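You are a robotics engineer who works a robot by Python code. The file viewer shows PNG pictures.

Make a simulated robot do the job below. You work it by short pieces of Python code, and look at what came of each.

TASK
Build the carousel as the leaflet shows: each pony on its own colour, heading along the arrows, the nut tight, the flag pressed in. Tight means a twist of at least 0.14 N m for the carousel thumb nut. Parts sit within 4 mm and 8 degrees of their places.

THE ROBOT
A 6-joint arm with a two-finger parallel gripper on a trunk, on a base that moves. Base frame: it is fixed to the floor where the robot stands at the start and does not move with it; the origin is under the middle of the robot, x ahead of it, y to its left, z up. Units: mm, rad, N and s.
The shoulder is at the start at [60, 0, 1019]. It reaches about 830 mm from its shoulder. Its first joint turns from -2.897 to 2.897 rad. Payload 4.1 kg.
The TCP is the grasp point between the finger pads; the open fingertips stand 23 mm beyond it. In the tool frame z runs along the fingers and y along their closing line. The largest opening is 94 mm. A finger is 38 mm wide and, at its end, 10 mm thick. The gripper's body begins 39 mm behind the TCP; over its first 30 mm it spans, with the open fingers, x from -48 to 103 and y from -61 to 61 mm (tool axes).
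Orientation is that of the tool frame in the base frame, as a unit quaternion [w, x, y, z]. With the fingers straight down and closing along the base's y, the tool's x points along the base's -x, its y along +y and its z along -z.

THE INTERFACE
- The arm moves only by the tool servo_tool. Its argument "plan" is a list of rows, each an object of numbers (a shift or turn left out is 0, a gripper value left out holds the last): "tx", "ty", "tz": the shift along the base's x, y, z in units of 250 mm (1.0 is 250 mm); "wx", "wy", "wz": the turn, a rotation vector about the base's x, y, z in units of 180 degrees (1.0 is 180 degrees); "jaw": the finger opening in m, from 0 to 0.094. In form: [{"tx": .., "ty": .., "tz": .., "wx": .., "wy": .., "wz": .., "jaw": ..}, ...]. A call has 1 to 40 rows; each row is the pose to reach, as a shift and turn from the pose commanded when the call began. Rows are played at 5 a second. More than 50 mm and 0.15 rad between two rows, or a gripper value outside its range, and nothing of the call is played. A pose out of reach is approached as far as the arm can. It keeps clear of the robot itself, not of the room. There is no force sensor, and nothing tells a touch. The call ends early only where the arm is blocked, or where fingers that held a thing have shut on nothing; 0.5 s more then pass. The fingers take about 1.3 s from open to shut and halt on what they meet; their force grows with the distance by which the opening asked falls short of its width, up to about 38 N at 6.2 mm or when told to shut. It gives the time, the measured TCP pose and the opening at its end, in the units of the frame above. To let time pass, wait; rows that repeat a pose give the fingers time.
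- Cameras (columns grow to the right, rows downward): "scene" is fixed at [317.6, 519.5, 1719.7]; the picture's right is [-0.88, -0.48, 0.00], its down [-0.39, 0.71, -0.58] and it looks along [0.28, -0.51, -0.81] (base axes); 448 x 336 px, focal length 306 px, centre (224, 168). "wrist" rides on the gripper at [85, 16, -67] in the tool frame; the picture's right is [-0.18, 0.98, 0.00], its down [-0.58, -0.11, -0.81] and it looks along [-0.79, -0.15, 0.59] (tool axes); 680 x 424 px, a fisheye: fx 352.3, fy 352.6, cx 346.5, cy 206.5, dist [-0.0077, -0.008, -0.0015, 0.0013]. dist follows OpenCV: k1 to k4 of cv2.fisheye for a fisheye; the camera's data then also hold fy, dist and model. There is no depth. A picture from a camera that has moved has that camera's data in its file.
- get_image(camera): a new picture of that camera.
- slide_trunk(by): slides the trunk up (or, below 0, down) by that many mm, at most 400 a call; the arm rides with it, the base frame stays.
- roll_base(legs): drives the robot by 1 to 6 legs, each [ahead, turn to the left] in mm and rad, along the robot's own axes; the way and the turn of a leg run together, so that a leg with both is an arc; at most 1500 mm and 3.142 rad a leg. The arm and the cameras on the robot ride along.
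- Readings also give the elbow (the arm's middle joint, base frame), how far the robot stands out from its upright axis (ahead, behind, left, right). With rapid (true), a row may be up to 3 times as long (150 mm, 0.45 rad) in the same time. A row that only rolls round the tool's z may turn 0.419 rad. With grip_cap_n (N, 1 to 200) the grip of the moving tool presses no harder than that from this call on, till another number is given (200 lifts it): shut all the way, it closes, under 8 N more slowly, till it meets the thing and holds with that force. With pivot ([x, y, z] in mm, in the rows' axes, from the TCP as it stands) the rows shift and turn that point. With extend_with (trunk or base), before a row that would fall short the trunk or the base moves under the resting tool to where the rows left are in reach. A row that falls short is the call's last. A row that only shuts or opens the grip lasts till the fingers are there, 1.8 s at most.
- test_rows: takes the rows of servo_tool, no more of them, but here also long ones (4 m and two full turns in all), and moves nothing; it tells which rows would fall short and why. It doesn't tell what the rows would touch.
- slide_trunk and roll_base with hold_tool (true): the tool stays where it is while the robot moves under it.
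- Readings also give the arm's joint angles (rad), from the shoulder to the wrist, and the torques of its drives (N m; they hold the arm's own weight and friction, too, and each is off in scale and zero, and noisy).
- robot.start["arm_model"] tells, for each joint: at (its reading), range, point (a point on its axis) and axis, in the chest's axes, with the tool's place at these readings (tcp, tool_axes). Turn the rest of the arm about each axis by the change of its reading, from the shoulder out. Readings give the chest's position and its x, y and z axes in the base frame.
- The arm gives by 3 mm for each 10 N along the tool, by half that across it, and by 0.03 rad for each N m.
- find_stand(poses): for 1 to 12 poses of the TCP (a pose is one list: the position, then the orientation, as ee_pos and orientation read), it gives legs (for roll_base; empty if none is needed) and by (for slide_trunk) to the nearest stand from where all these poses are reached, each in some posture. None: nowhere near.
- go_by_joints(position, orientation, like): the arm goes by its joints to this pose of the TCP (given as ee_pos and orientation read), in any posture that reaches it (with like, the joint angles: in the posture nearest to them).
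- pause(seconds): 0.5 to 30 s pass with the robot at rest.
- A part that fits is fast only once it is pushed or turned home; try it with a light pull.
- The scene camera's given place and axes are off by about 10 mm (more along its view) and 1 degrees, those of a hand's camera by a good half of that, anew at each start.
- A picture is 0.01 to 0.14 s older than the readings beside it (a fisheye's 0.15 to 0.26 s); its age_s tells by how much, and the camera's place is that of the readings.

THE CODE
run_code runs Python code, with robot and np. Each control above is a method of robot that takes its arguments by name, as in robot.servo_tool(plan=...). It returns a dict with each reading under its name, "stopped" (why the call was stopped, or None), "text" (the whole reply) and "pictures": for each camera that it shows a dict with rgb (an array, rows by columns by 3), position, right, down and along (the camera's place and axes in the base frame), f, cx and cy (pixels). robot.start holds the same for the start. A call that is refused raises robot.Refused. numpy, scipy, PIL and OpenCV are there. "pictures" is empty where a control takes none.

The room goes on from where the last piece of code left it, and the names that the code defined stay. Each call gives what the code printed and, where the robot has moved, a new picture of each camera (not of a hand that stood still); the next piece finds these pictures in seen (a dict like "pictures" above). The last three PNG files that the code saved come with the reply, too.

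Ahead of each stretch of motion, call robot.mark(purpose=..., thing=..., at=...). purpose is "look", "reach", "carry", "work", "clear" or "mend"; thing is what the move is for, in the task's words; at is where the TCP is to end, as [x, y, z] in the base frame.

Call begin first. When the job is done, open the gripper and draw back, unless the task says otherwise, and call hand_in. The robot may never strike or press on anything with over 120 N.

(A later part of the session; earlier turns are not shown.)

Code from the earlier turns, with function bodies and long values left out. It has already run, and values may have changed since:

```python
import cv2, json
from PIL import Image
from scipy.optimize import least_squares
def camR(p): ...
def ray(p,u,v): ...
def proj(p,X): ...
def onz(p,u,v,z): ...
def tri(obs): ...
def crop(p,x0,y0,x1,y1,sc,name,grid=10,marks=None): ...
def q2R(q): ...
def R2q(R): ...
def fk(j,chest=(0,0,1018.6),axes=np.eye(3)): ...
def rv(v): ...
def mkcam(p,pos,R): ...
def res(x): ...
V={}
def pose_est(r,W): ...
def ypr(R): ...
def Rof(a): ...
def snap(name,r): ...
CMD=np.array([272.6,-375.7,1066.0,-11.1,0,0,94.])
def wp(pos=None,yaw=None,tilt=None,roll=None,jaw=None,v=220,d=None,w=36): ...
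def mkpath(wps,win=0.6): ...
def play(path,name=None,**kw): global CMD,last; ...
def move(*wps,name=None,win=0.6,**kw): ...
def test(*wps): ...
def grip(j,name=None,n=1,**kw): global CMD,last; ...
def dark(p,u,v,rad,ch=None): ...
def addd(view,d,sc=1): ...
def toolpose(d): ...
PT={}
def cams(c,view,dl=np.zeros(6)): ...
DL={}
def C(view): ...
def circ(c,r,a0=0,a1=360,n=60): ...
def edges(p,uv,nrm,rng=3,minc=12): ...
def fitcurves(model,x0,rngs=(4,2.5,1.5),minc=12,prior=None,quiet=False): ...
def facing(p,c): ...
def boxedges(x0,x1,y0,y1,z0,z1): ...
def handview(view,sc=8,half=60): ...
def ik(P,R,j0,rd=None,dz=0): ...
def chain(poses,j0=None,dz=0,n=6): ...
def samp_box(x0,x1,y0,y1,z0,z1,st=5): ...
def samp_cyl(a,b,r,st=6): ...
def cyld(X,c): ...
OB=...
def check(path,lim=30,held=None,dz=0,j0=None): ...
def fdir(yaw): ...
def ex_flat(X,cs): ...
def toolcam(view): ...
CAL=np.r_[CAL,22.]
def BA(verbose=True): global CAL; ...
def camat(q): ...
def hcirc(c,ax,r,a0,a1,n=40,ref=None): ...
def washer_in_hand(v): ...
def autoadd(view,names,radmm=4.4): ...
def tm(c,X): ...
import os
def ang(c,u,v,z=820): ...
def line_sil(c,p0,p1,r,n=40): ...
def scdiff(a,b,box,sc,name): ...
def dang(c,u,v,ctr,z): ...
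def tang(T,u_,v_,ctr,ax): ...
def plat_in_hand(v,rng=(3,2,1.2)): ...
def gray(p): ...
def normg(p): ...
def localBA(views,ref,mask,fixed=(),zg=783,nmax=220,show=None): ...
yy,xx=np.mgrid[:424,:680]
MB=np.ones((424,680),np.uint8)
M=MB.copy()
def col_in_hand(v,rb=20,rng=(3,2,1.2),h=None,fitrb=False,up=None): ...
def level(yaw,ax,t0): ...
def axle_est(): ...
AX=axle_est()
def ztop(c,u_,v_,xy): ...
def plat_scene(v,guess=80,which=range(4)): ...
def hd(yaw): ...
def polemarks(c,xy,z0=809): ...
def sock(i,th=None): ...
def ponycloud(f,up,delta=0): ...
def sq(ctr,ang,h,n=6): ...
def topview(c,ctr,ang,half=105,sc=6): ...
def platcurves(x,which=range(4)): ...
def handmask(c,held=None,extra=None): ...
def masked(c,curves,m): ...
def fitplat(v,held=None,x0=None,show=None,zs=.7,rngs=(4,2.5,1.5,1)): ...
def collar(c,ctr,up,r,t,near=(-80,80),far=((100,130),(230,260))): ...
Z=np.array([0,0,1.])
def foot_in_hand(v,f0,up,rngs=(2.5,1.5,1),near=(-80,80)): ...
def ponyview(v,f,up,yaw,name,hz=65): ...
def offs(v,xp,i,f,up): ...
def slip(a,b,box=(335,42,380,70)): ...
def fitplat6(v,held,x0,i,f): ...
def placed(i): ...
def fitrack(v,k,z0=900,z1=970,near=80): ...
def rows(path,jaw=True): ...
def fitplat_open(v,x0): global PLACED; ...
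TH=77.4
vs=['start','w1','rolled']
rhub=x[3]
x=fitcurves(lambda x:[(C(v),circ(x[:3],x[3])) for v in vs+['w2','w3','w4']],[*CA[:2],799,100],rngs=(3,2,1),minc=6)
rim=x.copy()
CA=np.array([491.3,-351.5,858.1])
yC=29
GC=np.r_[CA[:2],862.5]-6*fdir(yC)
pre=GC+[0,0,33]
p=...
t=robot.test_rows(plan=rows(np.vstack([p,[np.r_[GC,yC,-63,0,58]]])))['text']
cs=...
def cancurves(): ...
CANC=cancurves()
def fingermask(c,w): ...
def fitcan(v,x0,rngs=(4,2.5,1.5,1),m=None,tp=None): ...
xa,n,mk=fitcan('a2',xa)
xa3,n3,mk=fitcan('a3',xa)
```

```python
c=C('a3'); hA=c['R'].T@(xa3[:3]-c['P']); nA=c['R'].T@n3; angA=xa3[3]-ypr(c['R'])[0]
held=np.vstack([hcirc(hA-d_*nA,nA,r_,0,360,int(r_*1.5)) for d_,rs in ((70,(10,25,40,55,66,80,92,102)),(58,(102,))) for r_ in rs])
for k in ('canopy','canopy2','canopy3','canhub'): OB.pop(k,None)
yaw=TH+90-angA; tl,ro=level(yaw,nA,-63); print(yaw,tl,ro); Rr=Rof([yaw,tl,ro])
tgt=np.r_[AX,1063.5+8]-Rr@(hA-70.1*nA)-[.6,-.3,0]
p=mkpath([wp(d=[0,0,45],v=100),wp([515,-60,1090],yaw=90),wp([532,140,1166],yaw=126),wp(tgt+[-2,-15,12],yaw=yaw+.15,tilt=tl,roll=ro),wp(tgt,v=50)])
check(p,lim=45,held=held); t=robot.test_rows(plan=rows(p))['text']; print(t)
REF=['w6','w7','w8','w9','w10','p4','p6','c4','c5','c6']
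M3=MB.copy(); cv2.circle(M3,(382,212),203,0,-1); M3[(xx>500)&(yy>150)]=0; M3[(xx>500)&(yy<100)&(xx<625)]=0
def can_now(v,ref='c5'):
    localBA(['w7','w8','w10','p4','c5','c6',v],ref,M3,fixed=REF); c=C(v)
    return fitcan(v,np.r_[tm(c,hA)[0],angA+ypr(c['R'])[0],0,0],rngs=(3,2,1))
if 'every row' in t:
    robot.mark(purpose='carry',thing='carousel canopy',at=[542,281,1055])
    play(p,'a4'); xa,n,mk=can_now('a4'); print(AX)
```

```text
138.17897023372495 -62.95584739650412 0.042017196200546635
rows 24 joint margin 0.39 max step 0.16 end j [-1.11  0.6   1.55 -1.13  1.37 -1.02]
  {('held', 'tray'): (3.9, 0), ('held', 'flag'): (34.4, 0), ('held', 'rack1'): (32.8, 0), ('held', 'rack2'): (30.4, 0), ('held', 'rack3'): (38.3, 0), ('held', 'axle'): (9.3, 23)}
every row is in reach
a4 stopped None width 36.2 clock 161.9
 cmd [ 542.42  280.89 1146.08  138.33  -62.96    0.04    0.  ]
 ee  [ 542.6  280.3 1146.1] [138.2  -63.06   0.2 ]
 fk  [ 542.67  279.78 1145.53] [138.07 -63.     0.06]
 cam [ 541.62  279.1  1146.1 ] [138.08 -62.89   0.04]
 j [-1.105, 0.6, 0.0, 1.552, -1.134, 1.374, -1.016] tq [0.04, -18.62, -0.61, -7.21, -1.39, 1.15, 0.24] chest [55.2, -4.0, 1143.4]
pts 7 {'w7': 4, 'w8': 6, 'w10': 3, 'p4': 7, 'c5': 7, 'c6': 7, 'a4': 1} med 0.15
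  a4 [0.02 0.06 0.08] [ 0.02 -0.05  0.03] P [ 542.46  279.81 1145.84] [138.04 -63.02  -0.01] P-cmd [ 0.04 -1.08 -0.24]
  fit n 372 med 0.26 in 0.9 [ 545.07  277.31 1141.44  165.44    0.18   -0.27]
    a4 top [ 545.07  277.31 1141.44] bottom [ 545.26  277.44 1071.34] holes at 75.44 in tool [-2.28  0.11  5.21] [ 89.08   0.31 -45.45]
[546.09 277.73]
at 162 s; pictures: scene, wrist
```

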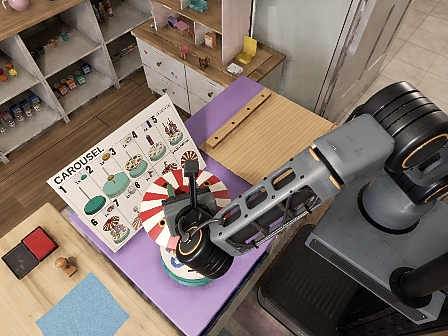

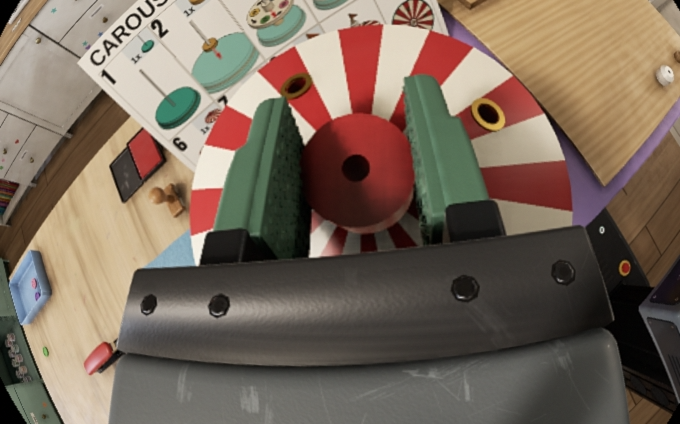

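```python
def relocate(v,refs=('w7','p4','c5'),others=('w6','w7','w8','w10','p4','c4','c5','c6'),mask=None,show=None):
    mask=M3 if mask is None else mask; XS=[]; US=[]
    kw=dict(winSize=(13,13),maxLevel=1,flags=cv2.OPTFLOW_USE_INITIAL_FLOW,criteria=(3,50,.002))
    def track(g0,f0,X0,o):
        c=C(o); g=normg(c); f1,st,er=cv2.calcOpticalFlowPyrLK(g0,g,f0,proj(c,X0).astype(np.float32),**kw); fb,st2,_=cv2.calcOpticalFlowPyrLK(g,g0,f1,f0.copy(),**kw)
        return f1,(st.ravel()>0)&(st2.ravel()>0)&(np.linalg.norm(fb-f0,axis=1)<.3)&(er.ravel()<14)&(f1[:,0]>6)&(f1[:,0]<673)&(f1[:,1]>6)&(f1[:,1]<417)
    outs=[]
    for ref in refs:
        cr=C(ref); g0=normg(cr); f0=cv2.goodFeaturesToTrack(gray(cr),250,.01,6,mask=mask.astype(np.uint8),blockSize=5).reshape(-1,2); rays=[ray(cr,*u_) for u_ in f0]
        X0=np.array([o+d*min((783-o[2])/d[2] if d[2]<-.05 else 1200,1200) for o,d in rays])
        tr={o:track(g0,f0,X0,o) for o in others if o!=ref}; cams_={o:C(o) for o in tr}; X=X0.copy(); good=np.zeros(len(f0),bool)
        for i,(o,d) in enumerate(rays):
            ob=[(cams_[k],tr[k][0][i]) for k in tr if tr[k][1][i]]
            if len(ob)<2 or max(np.linalg.norm(c['position']-o) for c,_ in ob)<25: continue
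            q=np.linspace(.2,3.5,331); Y=o+d*1000/q[:,None]; E=np.array([np.linalg.norm(proj(c,Y)-u_,axis=1) for c,u_ in ob]); k=np.argmin((E**2).sum(0))
            if E[:,k].max()<.5: X[i]=Y[k]; good[i]=True
        f1,ok=track(g0,f0,X,v); ok&=good; XS.append(X[ok]); US.append(f1[ok])
    def solve(X,U):
        o=least_squares(lambda x:np.r_[((proj(cams(CAL,v,x*[1,1,1,.001,.001,.001]),X)-U)/.15).ravel(),x/[1,1,1,1.5,1.5,1.5]],np.zeros(6),loss='soft_l1',diff_step=1e-4,x_scale=1.)
        return o.x*[1,1,1,.001,.001,.001],np.median(np.abs(o.fun[:-6]))*.15
    for ref,X,U in zip(refs,XS,US):
        if len(X)>8: dl,e=solve(X,U); print('  ref',ref,len(X),'med %.2f'%e,dl[:3],np.degrees(dl[3:]))
    DL[v],e=solve(np.vstack(XS),np.vstack(US)); print('  ',v,'P',C(v)['P'],ypr(C(v)['R']),'P-cmd',C(v)['P']-V[v]['cmd'][:3])
    if show: crop(C(v),0,0,680,424,2,show,grid=0,marks=np.vstack(US))
def can_now(v):
    relocate(v); c=C(v)
    return fitcan(v,np.r_[tm(c,hA)[0],angA+ypr(c['R'])[0],0,0],rngs=(3,2,1,1))
angA=xa[3]-ypr(C('a4')['R'])[0]
xa,n,mk=can_now('a4')
relocate('c9',refs=('w7','w8','p4'),mask=M); c=C('c9')
xt=fitcurves(lambda x:[(c,circ([x[0],x[1],1062.3],x[2],-110,60)),(c,circ([x[0],x[1],1063.5],x[3],120,200,15))],[*AX,3.9,3.1],rngs=(2,1,1))
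crop(c,345,170,395,225,16,'a.png',marks=proj(c,np.vstack([circ([*xt[:2],1062.3],xt[2],n=30),circ([*xt[:2],1063.5],xt[3],n=20)]))); print(AX)
```

```text
ref w7 41 med 0.11 [ 0.56 -0.5   0.76] [ 0.06 -0.08  0.04]
  ref p4 49 med 0.08 [ 0.73 -0.69  0.82] [ 0.09 -0.06  0.04]
  ref c5 44 med 0.06 [ 0.97 -0.77  0.56] [ 0.08 -0.06  0.06]
   a4 P [ 543.23  279.08 1146.47] [137.95 -62.98  -0.13] P-cmd [ 0.8  -1.81  0.39]
  fit n 374 med 0.21 in 0.91 [ 545.84  276.6  1142.07  165.45    0.29   -0.28]
    a4 top [ 545.84  276.6  1142.07] bottom [ 546.03  276.8  1071.97] holes at 75.45 in tool [-2.28  0.11  5.21] [ 89.08   0.3  -45.45]
  ref w7 98 med 0.07 [ 0.58 -0.18 -0.79] [-0.06 -0.01 -0.05]
  ref w8 100 med 0.05 [ 0.64 -0.18 -0.78] [-0.06  0.   -0.05]
  ref p4 54 med 0.06 [ 0.57 -0.36 -0.64] [-0.06  0.   -0.05]
   c9 P [ 543.28  279.64 1096.37] [138.18 -62.95   0.57] P-cmd [ 0.58 -0.66 -1.63]
  fit n 69 med 0.14 in 0.93 [546.28 277.59   3.84   3.33]
[546.09 277.73]
at 162 s; pictures: a.png
```

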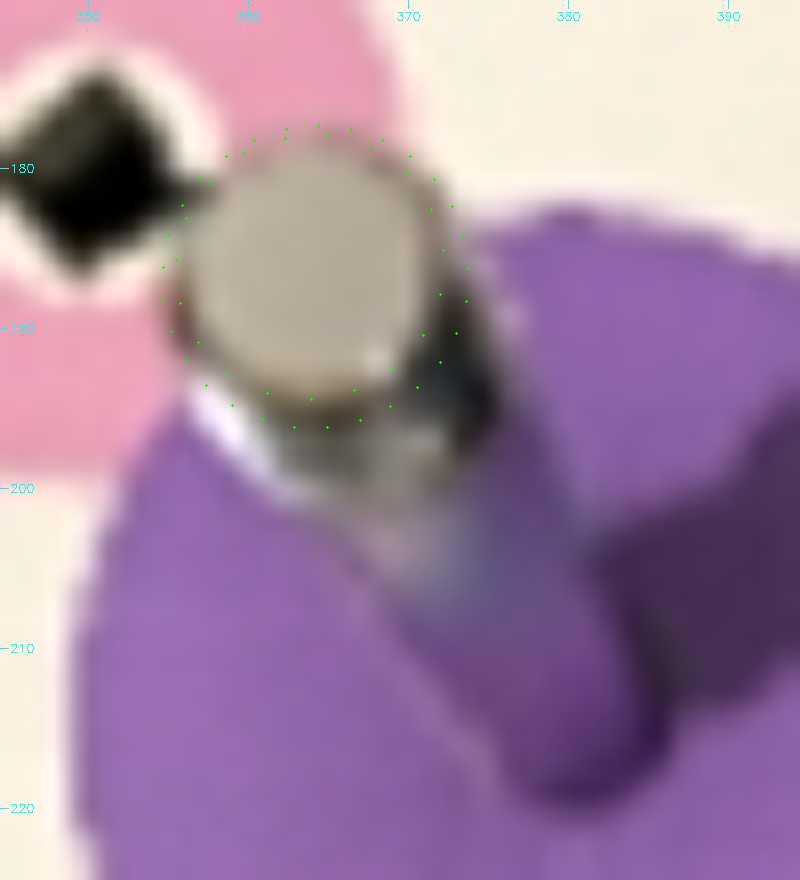

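```python
AX=np.array([546.15,277.7])
move(wp(d=[0.3,-0.45,-6.3],yaw=CMD[3]+2.05,roll=CMD[5]+.2,v=15),name='a5',win=.4)
xa,n,mk=can_now('a5')
```

```text
a5 stopped None width 36.2 clock 163.1
 cmd [ 542.72  280.44 1139.78  140.38  -62.96    0.24    0.  ]
 ee  [ 544.4  279.3 1139.7] [140.26 -62.89   0.24]
 fk  [ 543.69  280.72 1139.73] [140.07 -62.95   0.1 ]
 cam [ 542.25  278.89 1138.72] [140.33 -62.82   0.44]
 j [-1.105, 0.597, 0.0, 1.576, -1.154, 1.339, -1.009] tq [0.27, -17.85, -0.71, -7.22, -1.39, 1.16, 0.21] chest [55.2, -4.0, 1143.4]
  ref w7 44 med 0.14 [-0.34  0.08  0.26] [-0.01 -0.09  0.01]
  ref p4 51 med 0.10 [ 0.29 -0.15  0.05] [ 0.04 -0.05  0.01]
  ref c5 42 med 0.09 [ 0.2  -0.25  0.2 ] [ 0.03 -0.05  0.03]
   a5 P [ 543.62  279.96 1139.67] [140.09 -62.94   0.09] P-cmd [ 0.9  -0.48 -0.11]
  fit n 376 med 0.27 in 0.89 [ 546.28  277.55 1135.33  167.4     0.23   -0.1 ]
    a5 top [ 546.28  277.55 1135.33] bottom [ 546.35  277.71 1065.23] holes at 77.40 in tool [-2.24  0.14  5.17] [ 89.08   0.32 -45.43]
at 163 s; pictures: scene, wrist
```

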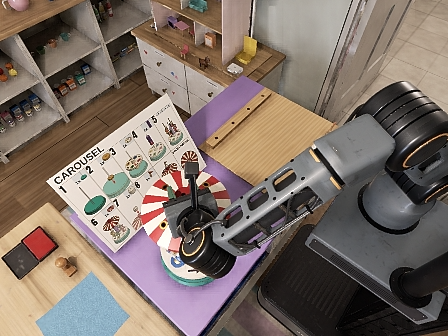

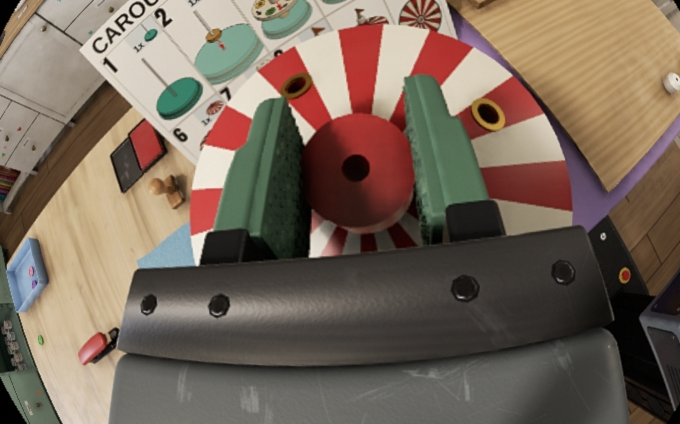

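```python
angA=xa[3]-ypr(C('a5')['R'])[0]
def can_quick(v):
    c=C(v); print('   P-cmd',c['P']-V[v]['cmd'][:3]); return fitcan(v,np.r_[tm(c,hA)[0],angA+ypr(c['R'])[0],0,0],rngs=(3,2,1,1))
move(wp(d=[0,0,-8.5],v=12),name='a6',win=.4); xa,n,mk=can_quick('a6')
if C('a6')['P'][2]-CMD[2]<1.0 and last['joint torques'][1]<-16.8:
    move(wp(d=[0,0,-36],v=40),wp(d=[0,0,-7.5],v=12),name='a7',win=.4); xa,n,mk=can_quick('a7')
```

```text
a6 stopped None width 36.2 clock 164.7
 cmd [ 542.72  280.44 1131.28  140.38  -62.96    0.24    0.  ]
 ee  [ 543.   279.  1130.5] [140.26 -62.89   0.24]
 fk  [ 543.58  280.6  1130.68] [140.17 -62.96   0.15]
 cam [ 543.02  279.27 1129.36] [140.09 -62.85   0.22]
 j [-1.105, 0.611, 0.0, 1.583, -1.159, 1.33, -0.99] tq [0.46, -17.74, -0.61, -7.26, -1.4, 1.08, 0.21] chest [55.1, -4.1, 1143.4]
   P-cmd [ 0.63 -0.42 -0.9 ]
  fit n 375 med 0.2 in 0.92 [ 546.05  277.63 1125.95  167.35    0.11   -0.01]
    a6 top [ 546.05  277.63 1125.95] bottom [ 546.06  277.71 1055.85] holes at 77.35 in tool [-2.31  0.08  5.22] [ 89.06   0.24 -45.48]
a7 stopped None width 35.9 clock 166.9
 cmd [ 542.72  280.44 1087.78  140.38  -62.96    0.24    0.  ]
 ee  [ 541.7  279.9 1087.3] [140.06 -62.87   0.12]
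 fk  [ 542.33  280.36 1086.5 ] [140.31 -63.02   0.35]
 cam [ 541.24  280.13 1085.52] [140.26 -63.01   0.25]
 j [-1.107, 0.686, 0.0, 1.606, -1.182, 1.295, -0.897] tq [-0.16, -18.78, -0.43, -6.24, -1.2, 1.18, 0.19] chest [55.2, -4.1, 1143.4]
   P-cmd [-0.74 -0.21 -1.31]
  fit n 371 med 0.21 in 0.94 [ 544.73  277.83 1081.94  167.31    0.      0.  ]
    a7 top [ 544.73  277.83 1081.94] bottom [ 544.73  277.84 1011.84] holes at 77.31 in tool [-2.38  0.06  5.29] [ 89.09   0.21 -45.43]
at 167 s; pictures: scene, wrist
```

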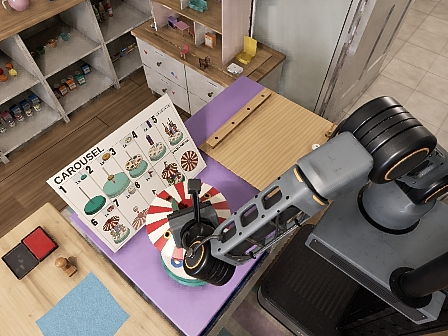

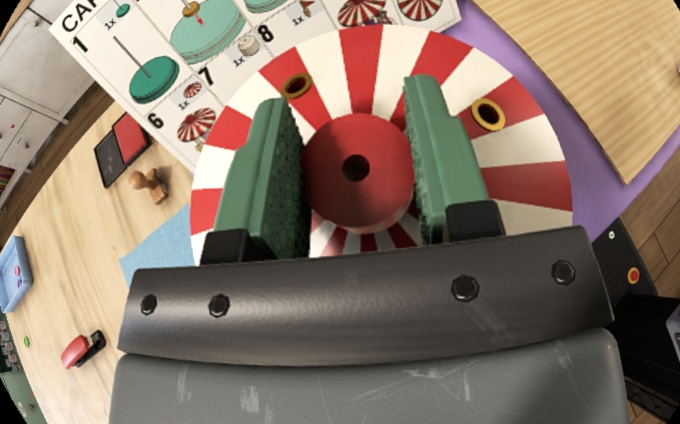

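```python
move(wp(d=[0.2,0,-22],v=25),wp(d=[0,0,-10.5],v=15),name='a8',win=.4); xa,n,mk=can_quick('a8')
crop(C('a8'),160,0,600,260,3,'a.png',grid=0)
scdiff('a1','a8',(140,180,245,295),7,'b.png')
```

```text
a8 stopped None width 35.9 clock 169.2
 cmd [ 542.92  280.44 1055.28  140.38  -62.96    0.24    0.  ]
 ee  [ 541.8  279.9 1056.6] [140.14 -62.85   0.04]
 fk  [ 542.72  279.57 1055.52] [140.   -63.     0.02]
 cam [ 541.31  281.   1054.21] [140.23 -62.93   0.08]
 j [-1.105, 0.745, 0.0, 1.611, -1.201, 1.269, -0.833] tq [0.58, -18.0, -0.27, -4.2, -0.63, 1.22, 0.17] chest [55.1, -4.0, 1143.5]
   P-cmd [-0.67 -0.52  0.19]
  fit n 354 med 0.21 in 0.91 [ 544.95  277.51 1050.98  167.31    0.02   -0.17]
    a8 top [ 544.95  277.51 1050.98] bottom [545.07 277.53 980.88] holes at 77.31 in tool [-2.36  0.11  5.27] [ 89.01   0.16 -45.58]
at 169 s; pictures: scene, wrist, a.png, b.png
```

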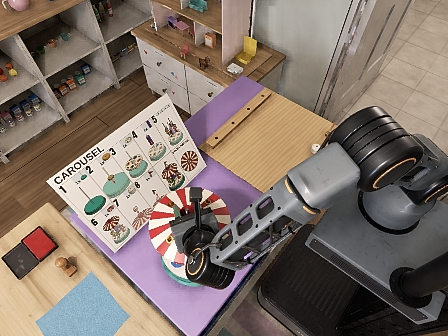

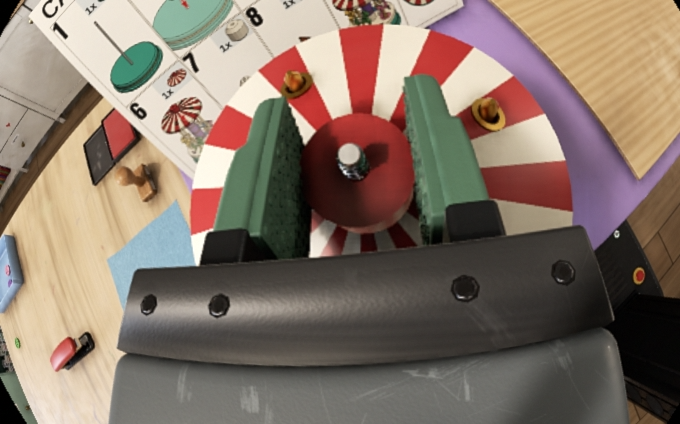

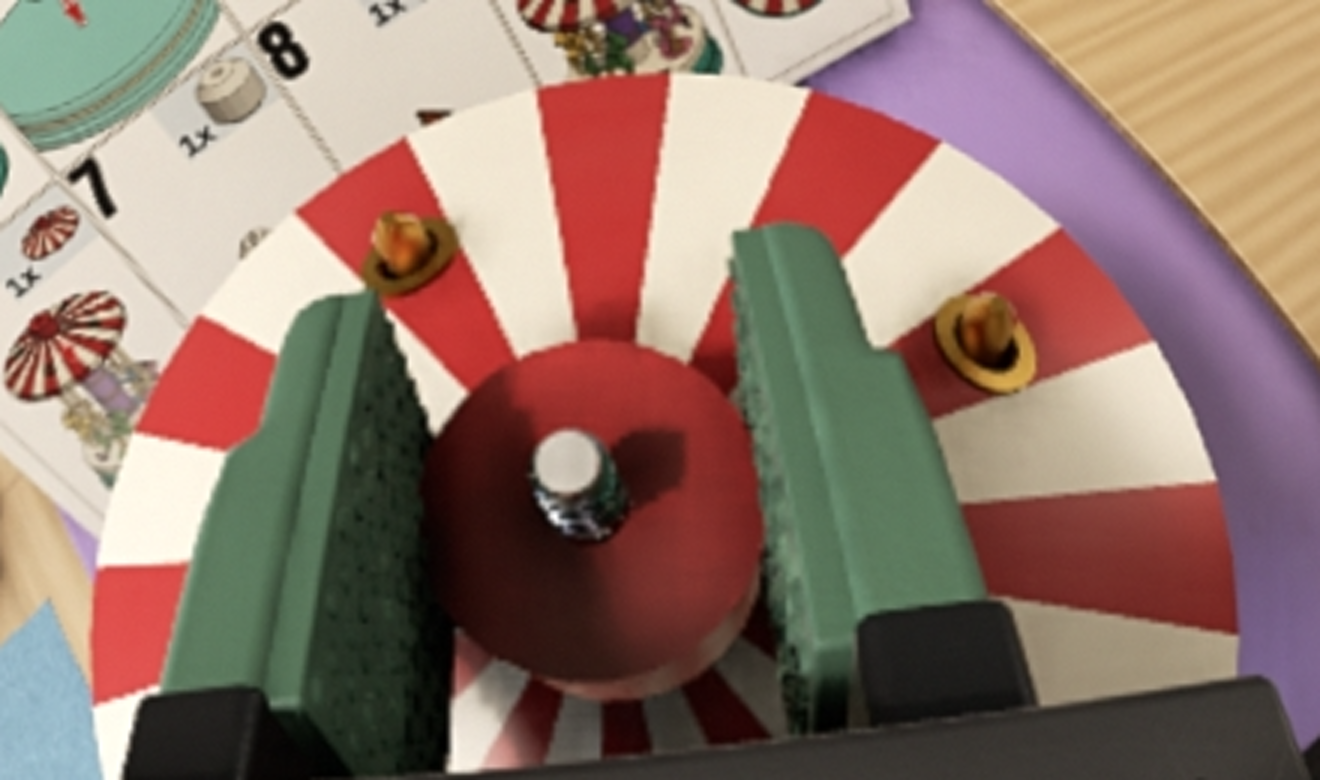

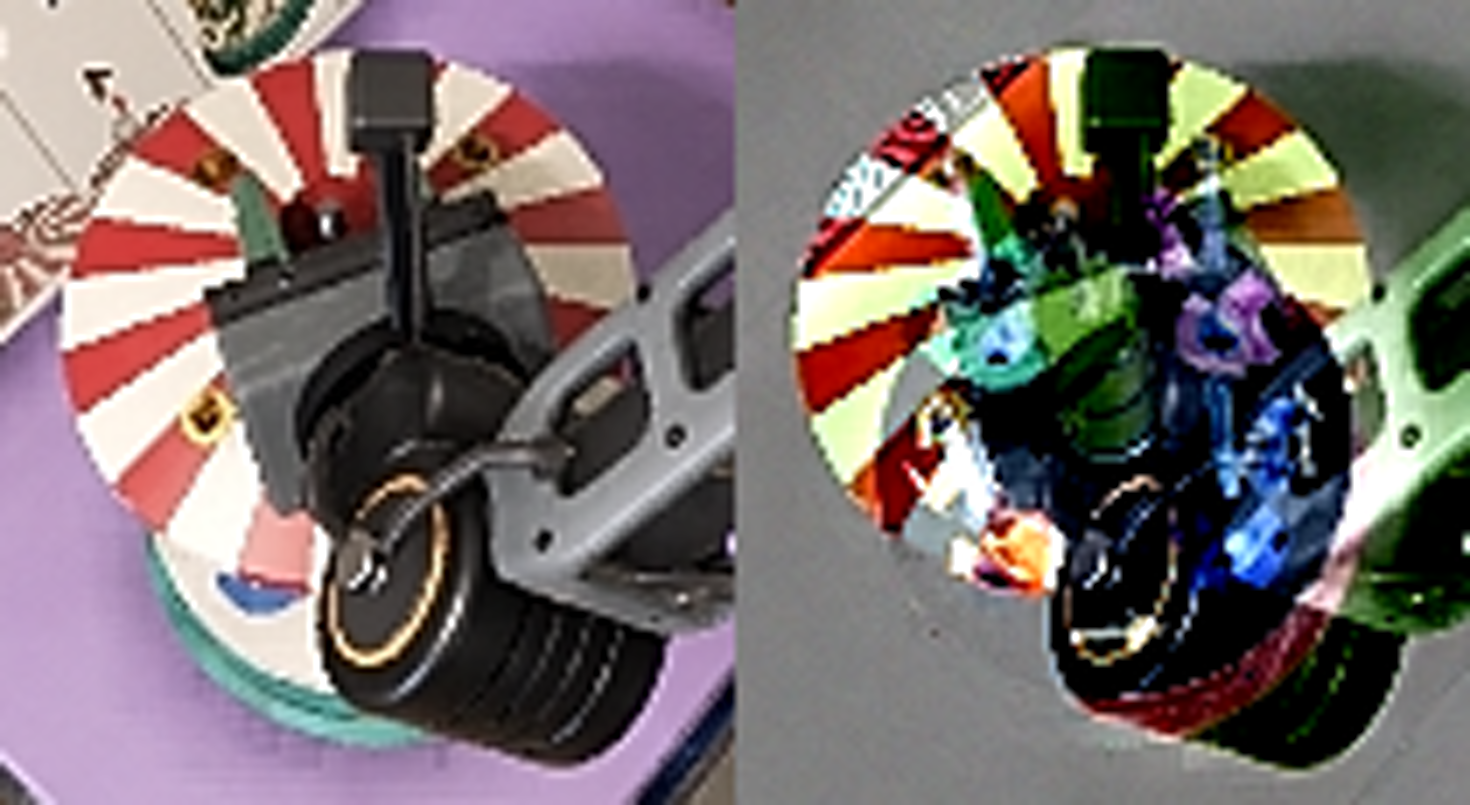

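```python
robot.mark(purpose='clear',thing='carousel canopy',at=[540,283,1110])
grip(56,name='a9'); xa9,n9,mk=can_quick('a9'); c=C('a9')
xt=fitcurves(lambda x:[(c,circ([x[0],x[1],xa9[2]+12.8],x[2]))],[*onz(c,349,154,xa9[2]+12.8)[:2],3.1],rngs=(2,1,1)); print('tip - canopy top',xt[:2]-xa9[:2])
NU=PT['nut'].copy(); vs=['w3','w4','a1','a3']
xn=fitcurves(lambda x:[(C(v),circ(x[:3],x[3])) for v in vs],[*NU,11],rngs=(3,2,1),minc=4)
xn2=fitcurves(lambda x:[(C(v),circ([*NU[:2],x[0]],x[1])) for v in vs],[809,19],rngs=(3,2,1),minc=4)
xn3=fitcurves(lambda x:[(C(v),circ([*NU[:2],x[0]],xn2[1],facing(C(v),NU)-60,facing(C(v),NU)+60)) for v in vs],[788],rngs=(3,2,1),minc=4)
ims=[]
for v in ('w4','a3'):
    c=C(v); u_=proj(c,NU-[0,0,12]).astype(int); u_[1]=max(u_[1],55)
    crop(c,u_[0]-55,u_[1]-55,u_[0]+55,u_[1]+55,7,'t.png',grid=0,marks=proj(c,np.vstack([circ(xn,xn[3]),circ([*NU[:2],xn2[0]],xn2[1]),circ([*NU[:2],xn3[0]],xn2[1])]))); ims.append(np.array(Image.open('t.png')))
Image.fromarray(np.hstack(ims)).save('a.png')
ims=[]
for v,b in (('start',(270,0,350,50)),('rolled',(340,0,420,50)),('w3',(160,0,240,50)),('w6',(600,0,680,50))):
    crop(C(v),*b,9,'t.png'); ims.append(np.array(Image.open('t.png')))
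os.remove('t.png'); Image.fromarray(np.vstack([np.hstack(ims[:2]),np.hstack(ims[2:])])).save('b.png')
a=cv2.resize(V['g3']['W']['rgb'][20:230,15:235],None,fx=5,fy=5,interpolation=cv2.INTER_CUBIC); Image.fromarray(a).rotate(-125,Image.BICUBIC).save('c.png')
```

```text
a9 stopped None width 55.9 clock 169.9
 cmd [ 542.92  280.44 1055.28  140.38  -62.96    0.24   56.  ]
 ee  [ 542.3  278.7 1055. ] [139.94 -62.83  -0.08]
 fk  [ 542.3   280.66 1053.89] [140.3  -62.92   0.15]
 cam [ 540.99  279.67 1053.55] [139.99 -62.99  -0.08]
 j [-1.107, 0.749, 0.0, 1.609, -1.201, 1.267, -0.833] tq [-0.03, -17.45, -0.36, -5.2, -0.86, 0.95, 0.24] chest [55.0, -4.2, 1143.4]
   P-cmd [-0.89 -0.36 -1.23]
  fit n 350 med 0.22 in 0.87 [ 544.63  277.79 1051.05  167.33   -0.     -0.1 ]
    a9 top [ 544.63  277.79 1051.05] bottom [544.69 277.79 980.95] holes at 77.33 in tool [-1.1   0.09  4.44] [ 89.     0.09 -45.6 ]
  fit n 60 med 0.21 in 0.97 [545.45 277.8    3.07]
tip - canopy top [0.83 0.01]
  fit n 218 med 0.34 in 0.81 [ 350.22 -259.75  818.19   10.91]
  fit n 132 med 0.41 in 0.7 [809.69  17.9 ]
  fit n 123 med 0.38 in 0.67 [787.33]
at 170 s; pictures: scene, wrist, a.png, b.png, c.png
```

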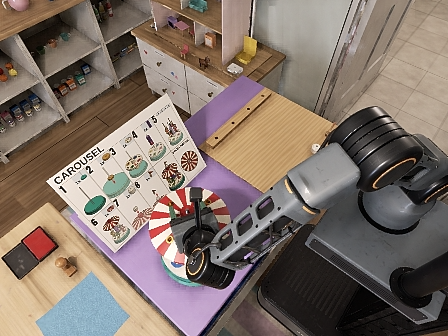

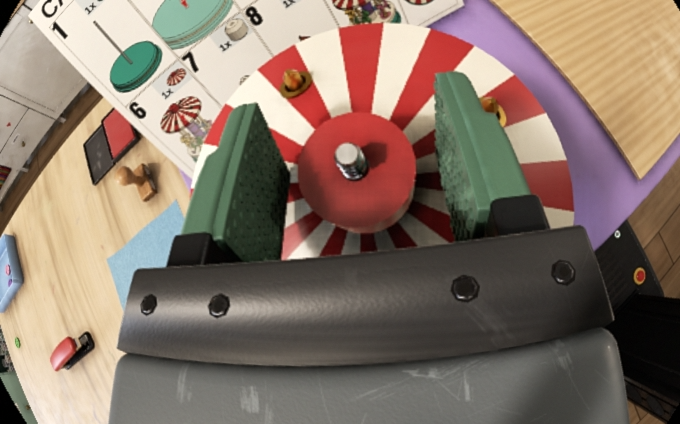

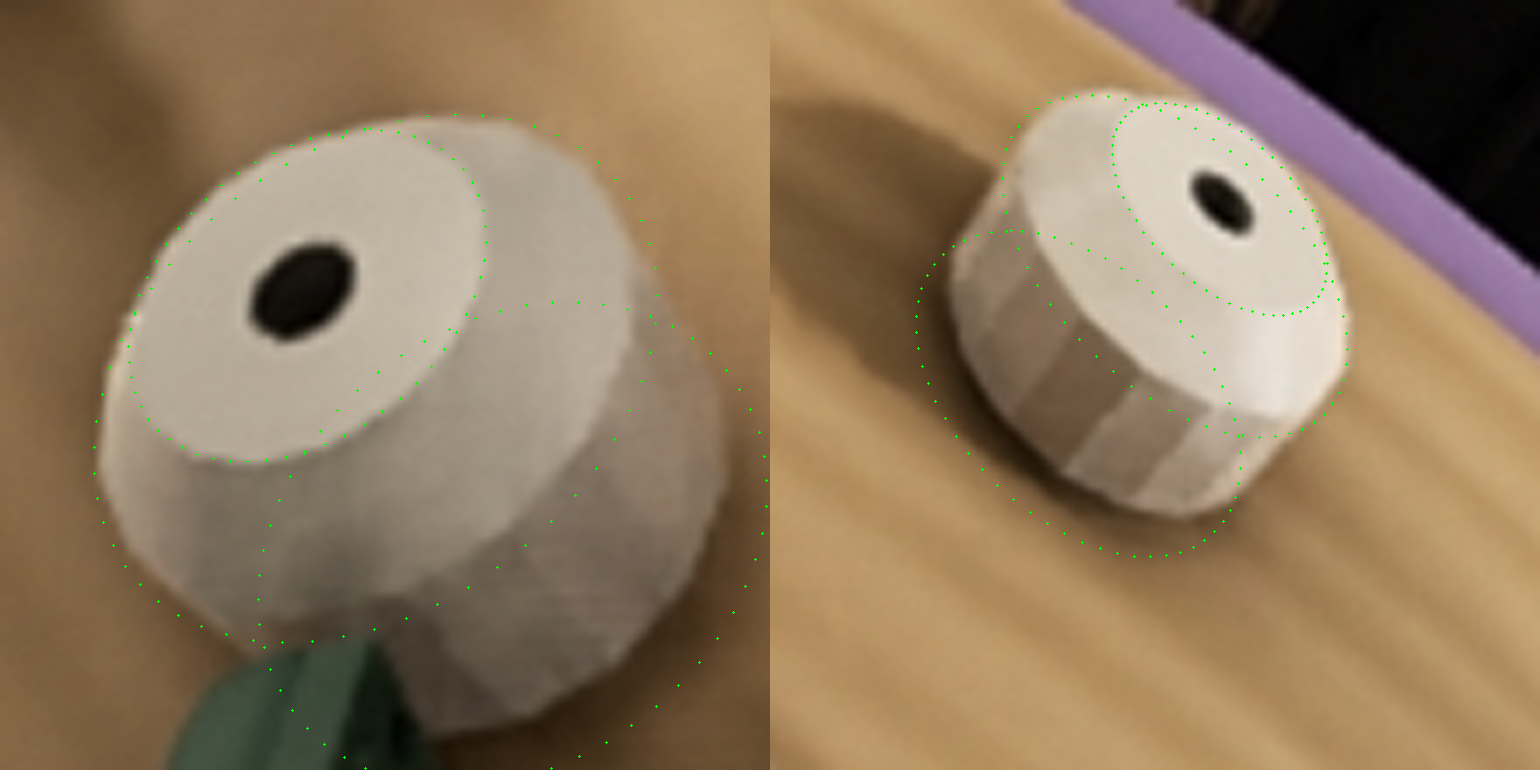

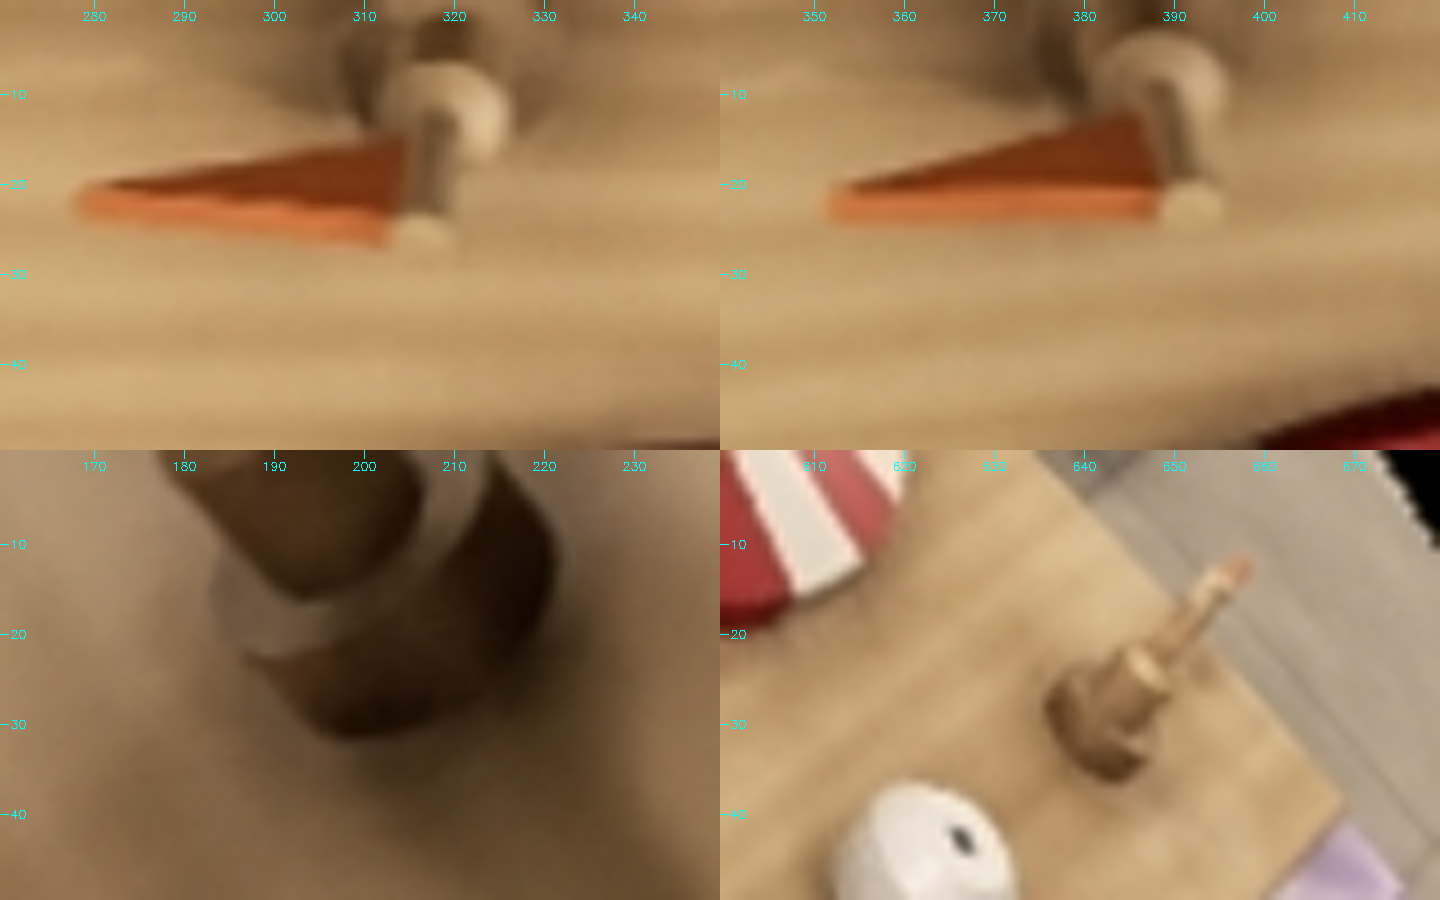

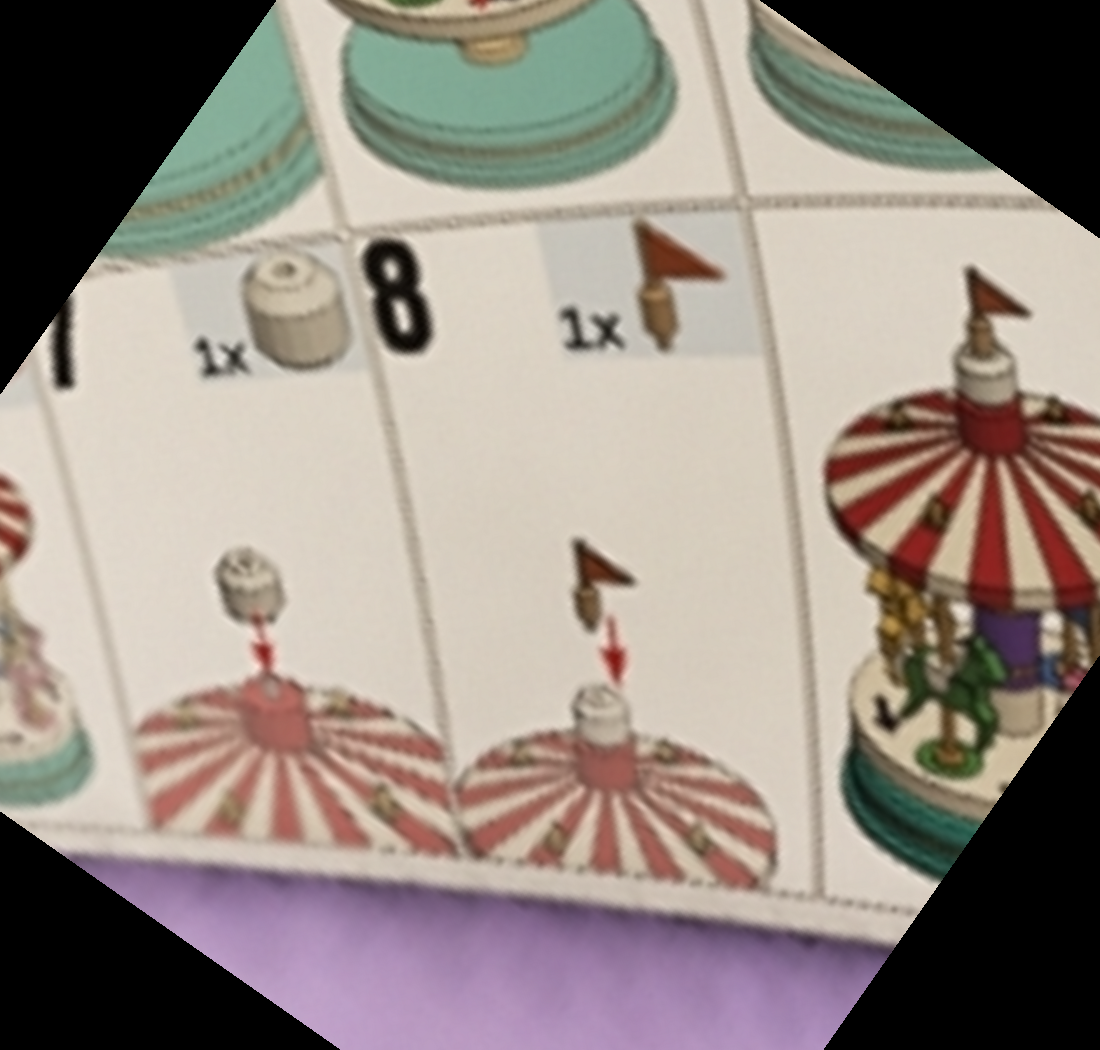

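```python
FT,e=tri([(C('start'),316.5,25.5),(C('rolled'),392,22),(C('w6'),654.5,14.3),(C('S'),333.3,124.5)]); print('mast top',FT,e)
FB,e=tri([(C('start'),319,12.5),(C('rolled'),388.7,9.2),(C('w6'),646.3,23.5)]); print('barrel top',FB,e)
FP,e=tri([(C('start'),278,22),(C('rolled'),351.5,22),(C('w6'),657.8,12.3)]); print('pennant tip',FP,e)
OB.update({'flag':(*FT[:2],788,FT[2],12),'pennant':(*((FT+FP)/2)[:2],820,FT[2],22),'canopy':(*AX,981,993,102),'canopy2':(*AX,981,1009,64),'canopy3':(*AX,981,1019,38),'canhub':(*AX,981,1051,19)})
GN=np.r_[350.3,-259.8,815.5]; pre=GN+[0,0,35]
p=mkpath([wp(d=[-3,3,55],v=110),wp([480,130,1105],yaw=134,tilt=-40,roll=0,w=40),wp([410,-110,1000],yaw=125,tilt=-12),wp(pre+[5,15,35],yaw=120,tilt=0,jaw=52),wp(pre,v=110)])
j=check(p,lim=35); check([np.r_[GN,120,0,0,52]],j0=j,lim=50); t=robot.test_rows(plan=rows(np.vstack([p,[np.r_[GN,120,0,0,52]]])))['text']; print(t)
```

```text
mast top [ 328.76 -357.73  848.43] [0.48 0.44 1.7  2.29]
barrel top [ 330.33 -357.55  815.25] [0.21 0.19 0.37]
pennant tip [ 322.59 -392.46  834.96] [0.44 0.2  0.35]
rows 22 joint margin 0.09 max step 0.24 end j [ 0.61  0.74  2.2   0.    0.2  -2.9 ]
  {('body', 'pole1'): (31.0, 0), ('body', 'canhub'): (29.8, 0), ('conn', 'pole1'): (17.1, 0), ('conn', 'canopy2'): (26.3, 0), ('conn', 'canopy3'): (30.5, 0), ('fing', 'axle'): (15.1, 3), ('fing', 'pole0'): (30.0, 0), ('fing', 'pole2'): (28.9, 0), ('fing', 'canopy2'): (22.5, 0), ('fing', 'canopy3'): (12.5, 0), ('fing', 'canhub'): (8.9, 1), ('fing', 'nut'): (11.8, 21)}
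rows 1 joint margin 0.11 max step 0.12 end j [ 0.61  0.85  2.16  0.    0.13 -2.9 ]
  {('body', 'nut'): (36.5, 0), ('body', 'flag'): (35.6, 0), ('body', 'pennant'): (42.1, 0), ('conn', 'nut'): (40.8, 0), ('cam', 'flag'): (32.6, 0), ('cam', 'pennant'): (33.1, 0), ('fing', 'tray'): (4.5, 0), ('fing', 'nut'): (7.1, 0), ('fing', 'flag'): (49.6, 0)}
every row is in reach
at 170 s; pictures: scene, wrist
```

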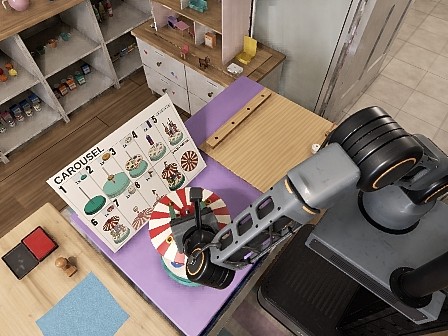

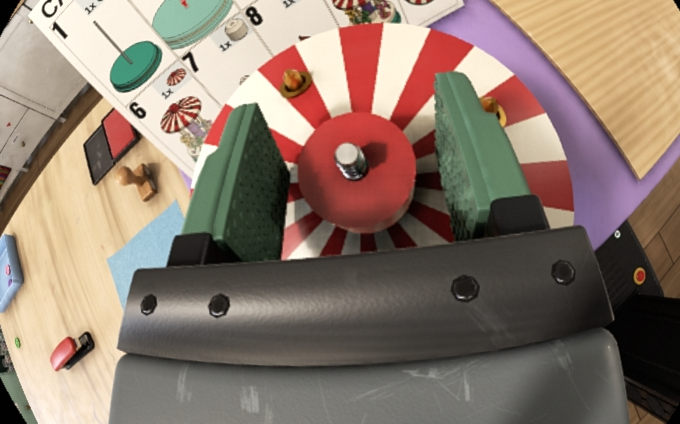

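```python
p=mkpath([wp(d=[-3,3,55],v=110),wp([480,130,1105],yaw=130,tilt=-36,roll=0,w=40),wp([410,-110,1000],yaw=118,tilt=-5),wp(pre+[5,15,35],yaw=110,tilt=0,jaw=52),wp(pre,v=110)])
j=check(p,lim=20); check([np.r_[GN,110,0,0,52]],j0=j,lim=35); t=robot.test_rows(plan=rows(np.vstack([p,[np.r_[GN,110,0,0,52]]])))['text']; print(t)
def fitnut(v,x0,full=True,rngs=(4,2.5,1.5,1)):
    c=C(v); a=facing(c,x0)
    def mod(x):
        o=[(c,circ([x[0],x[1],x0[2]],10.9)),(c,circ([x[0],x[1],x0[2]],x[2],n=30))]
        return o
    x=fitcurves(mod,[*x0[:2],3.2],rngs=rngs,minc=5); X=np.r_[x[:2],x0[2]]; print('   in tool',c['R'].T@(X-c['P'])); return X
if 'every row' in t:
    robot.mark(purpose='reach',thing='carousel thumb nut',at=GN.round().tolist())
    play(p,'n1'); c=C('n1'); X=fitnut('n1',np.r_[350.3,-259.8,818.1])
    crop(c,290,20,420,160,7,'a.png',marks=proj(c,np.vstack([circ(X,10.9),circ(X-7*Z,17.7),circ(X-26*Z,17.7)])))
    cs=dict(C('S')); cs['rgb']=V['n1']['S']['rgb']; crop(cs,140,180,245,295,10,'b.png')
```

```text
rows 22 joint margin 0.14 max step 0.24 end j [ 0.61  0.74  2.2   0.    0.2  -2.72]
  {('conn', 'pole1'): (17.1, 0), ('fing', 'canopy3'): (12.5, 0), ('fing', 'canhub'): (8.9, 1), ('fing', 'axle'): (15.0, 3), ('fing', 'nut'): (11.8, 21)}
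rows 1 joint margin 0.28 max step 0.12 end j [ 0.61  0.85  2.16  0.    0.13 -2.72]
  {('cam', 'flag'): (27.3, 0), ('cam', 'pennant'): (27.2, 0), ('fing', 'tray'): (4.5, 0), ('fing', 'nut'): (7.1, 0)}
every row is in reach
n1 stopped None width 53.0 clock 174.7
 cmd [ 350.3 -259.8  850.5  110.     0.     0.    52. ]
 ee  [ 349.9 -260.6  848.9] [109.95   0.03   0.16]
 fk  [ 350.11 -260.02  849.05] [109.91  -0.02   0.11]
 cam [ 348.71 -260.47  849.41] [109.98   0.03   0.15]
 j [0.606, 0.742, 0.0, 2.201, -0.009, 0.199, -2.71] tq [0.16, -14.46, -0.41, -1.75, -0.17, 0.25, 0.22] chest [55.0, -4.4, 1143.4]
  fit n 81 med 0.17 in 0.94 [ 349.03 -259.9     3.16]
   in tool [-0.56  0.54 30.99]
at 175 s; pictures: scene, wrist, a.png, b.png
```

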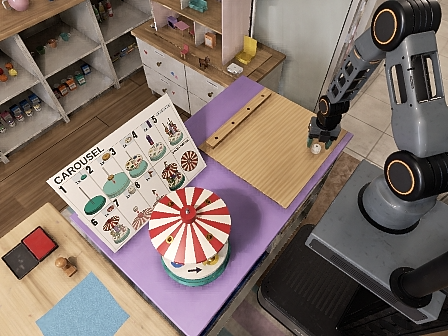

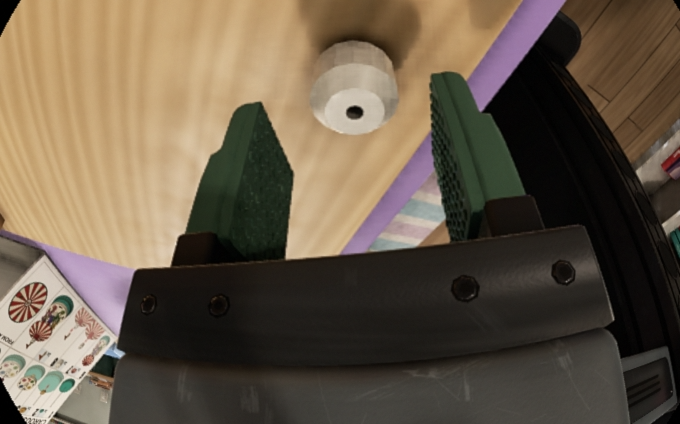

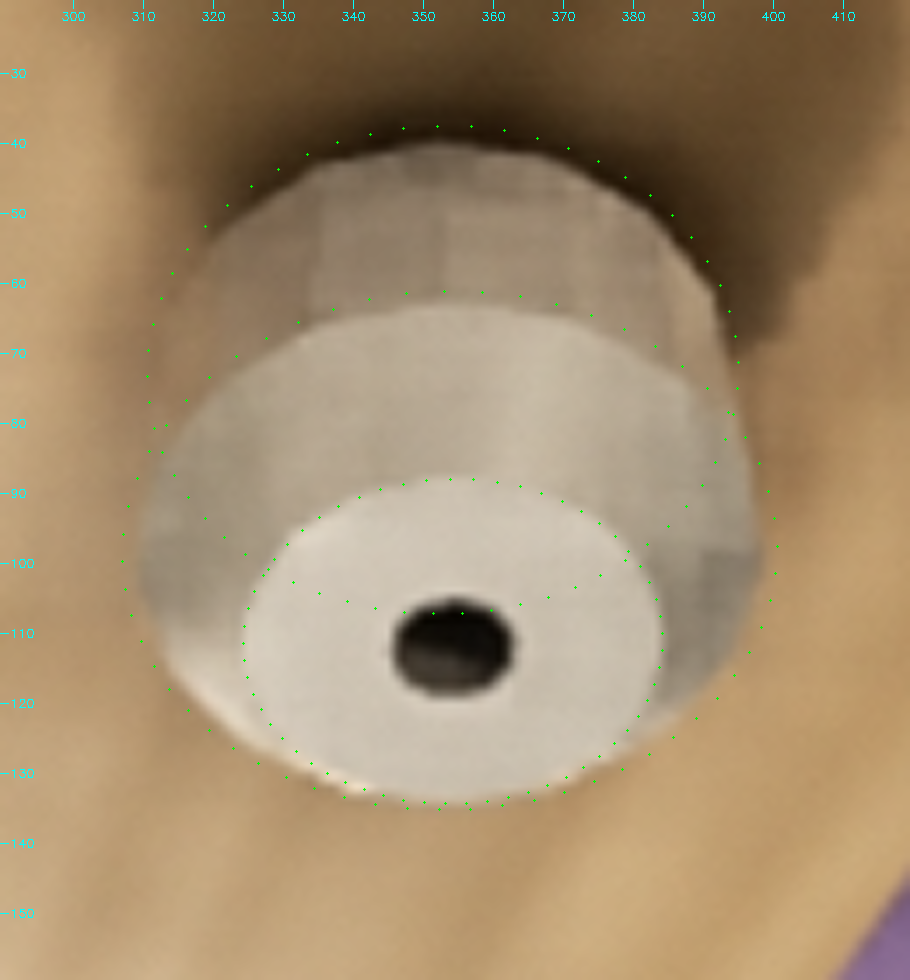

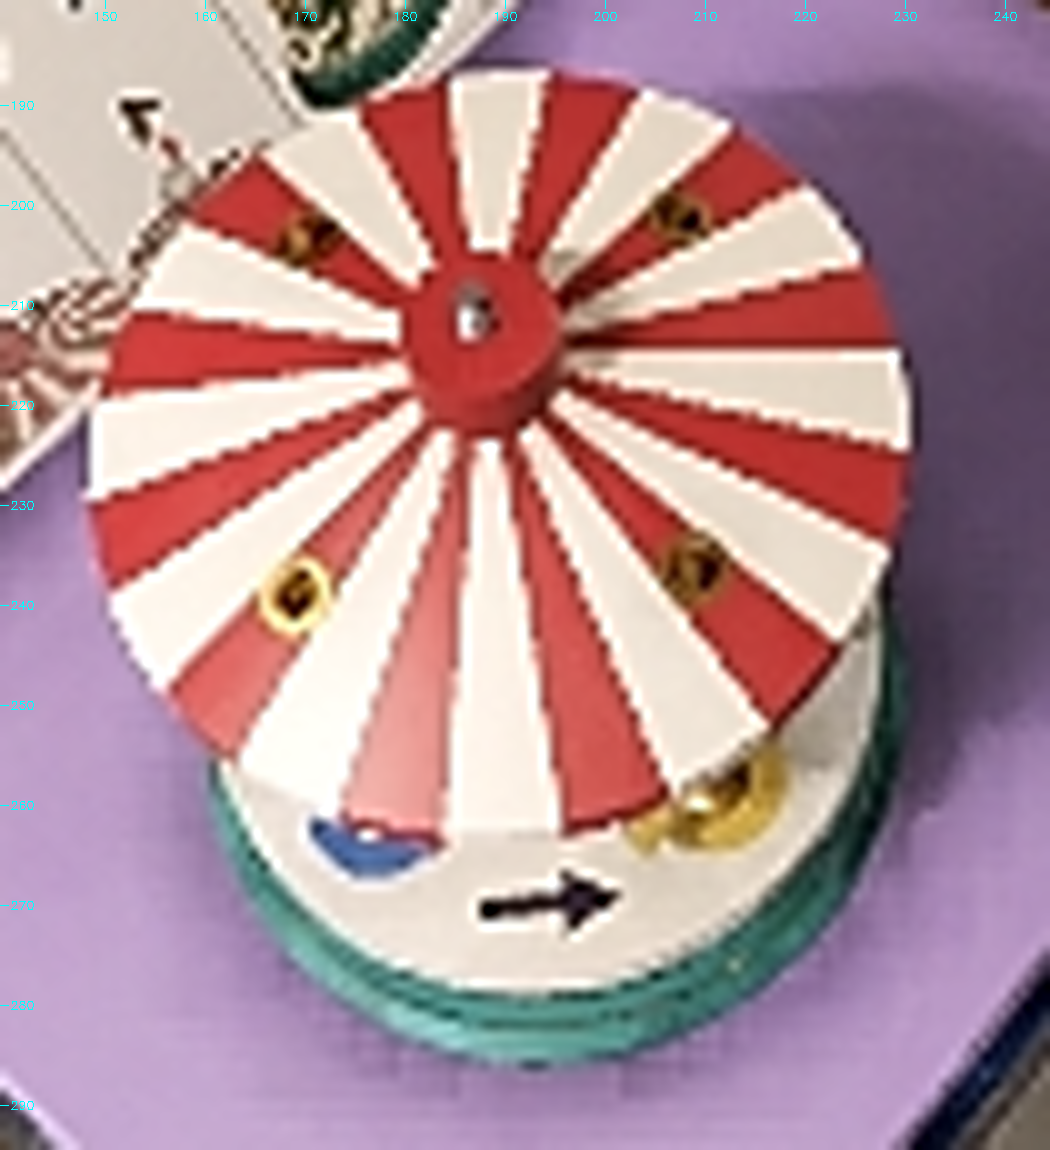

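```python
move(wp(d=[-0.8,0.1,-34.5],v=50),name='n2'); X=fitnut('n2',X)
grip(0,name='n3',grip_cap_n=15); X3=fitnut('n3',X); c=C('n3')
crop(c,280,80,430,250,6,'a.png',marks=proj(c,np.vstack([circ(X3,10.9),circ(X3-7*Z,17),circ(X3-25.5*Z,17)])))
```

```text
n2 stopped None width 53.0 clock 176.4
 cmd [ 349.5 -259.7  816.   110.     0.     0.    52. ]
 ee  [ 351.3 -260.1  816.6] [109.79   0.03   0.16]
 fk  [ 350.65 -259.65  815.87] [109.97   0.03   0.14]
 cam [ 349.97 -260.39  816.29] [109.9    0.1    0.18]
 j [0.604, 0.852, 0.0, 2.155, -0.014, 0.136, -2.704] tq [-0.11, -14.81, -0.07, -0.89, -0.2, 0.23, 0.21] chest [55.0, -4.4, 1143.4]
  fit n 84 med 0.21 in 0.93 [ 350.3  -258.73    3.22]
   in tool [-1.21 -0.06 -2.  ]
n3 stopped None width 32.6 clock 178.2
 cmd [ 349.5 -259.7  816.   110.     0.     0.     0. ]
 ee  [ 351.3 -260.1  816.4] [109.79  -0.07   0.09]
 fk  [ 350.9  -259.87  815.85] [109.97  -0.07   0.09]
 cam [ 349.9  -260.5   816.08] [109.89   0.09   0.17]
 j [0.604, 0.852, 0.0, 2.155, -0.014, 0.134, -2.704] tq [0.21, -14.22, -0.35, -0.91, -0.11, 0.2, 0.14] chest [55.0, -4.4, 1143.4]
  fit n 87 med 0.19 in 0.94 [ 350.33 -258.77    3.24]
   in tool [-1.35 -0.01 -2.09]
at 178 s; pictures: scene, wrist, a.png
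```

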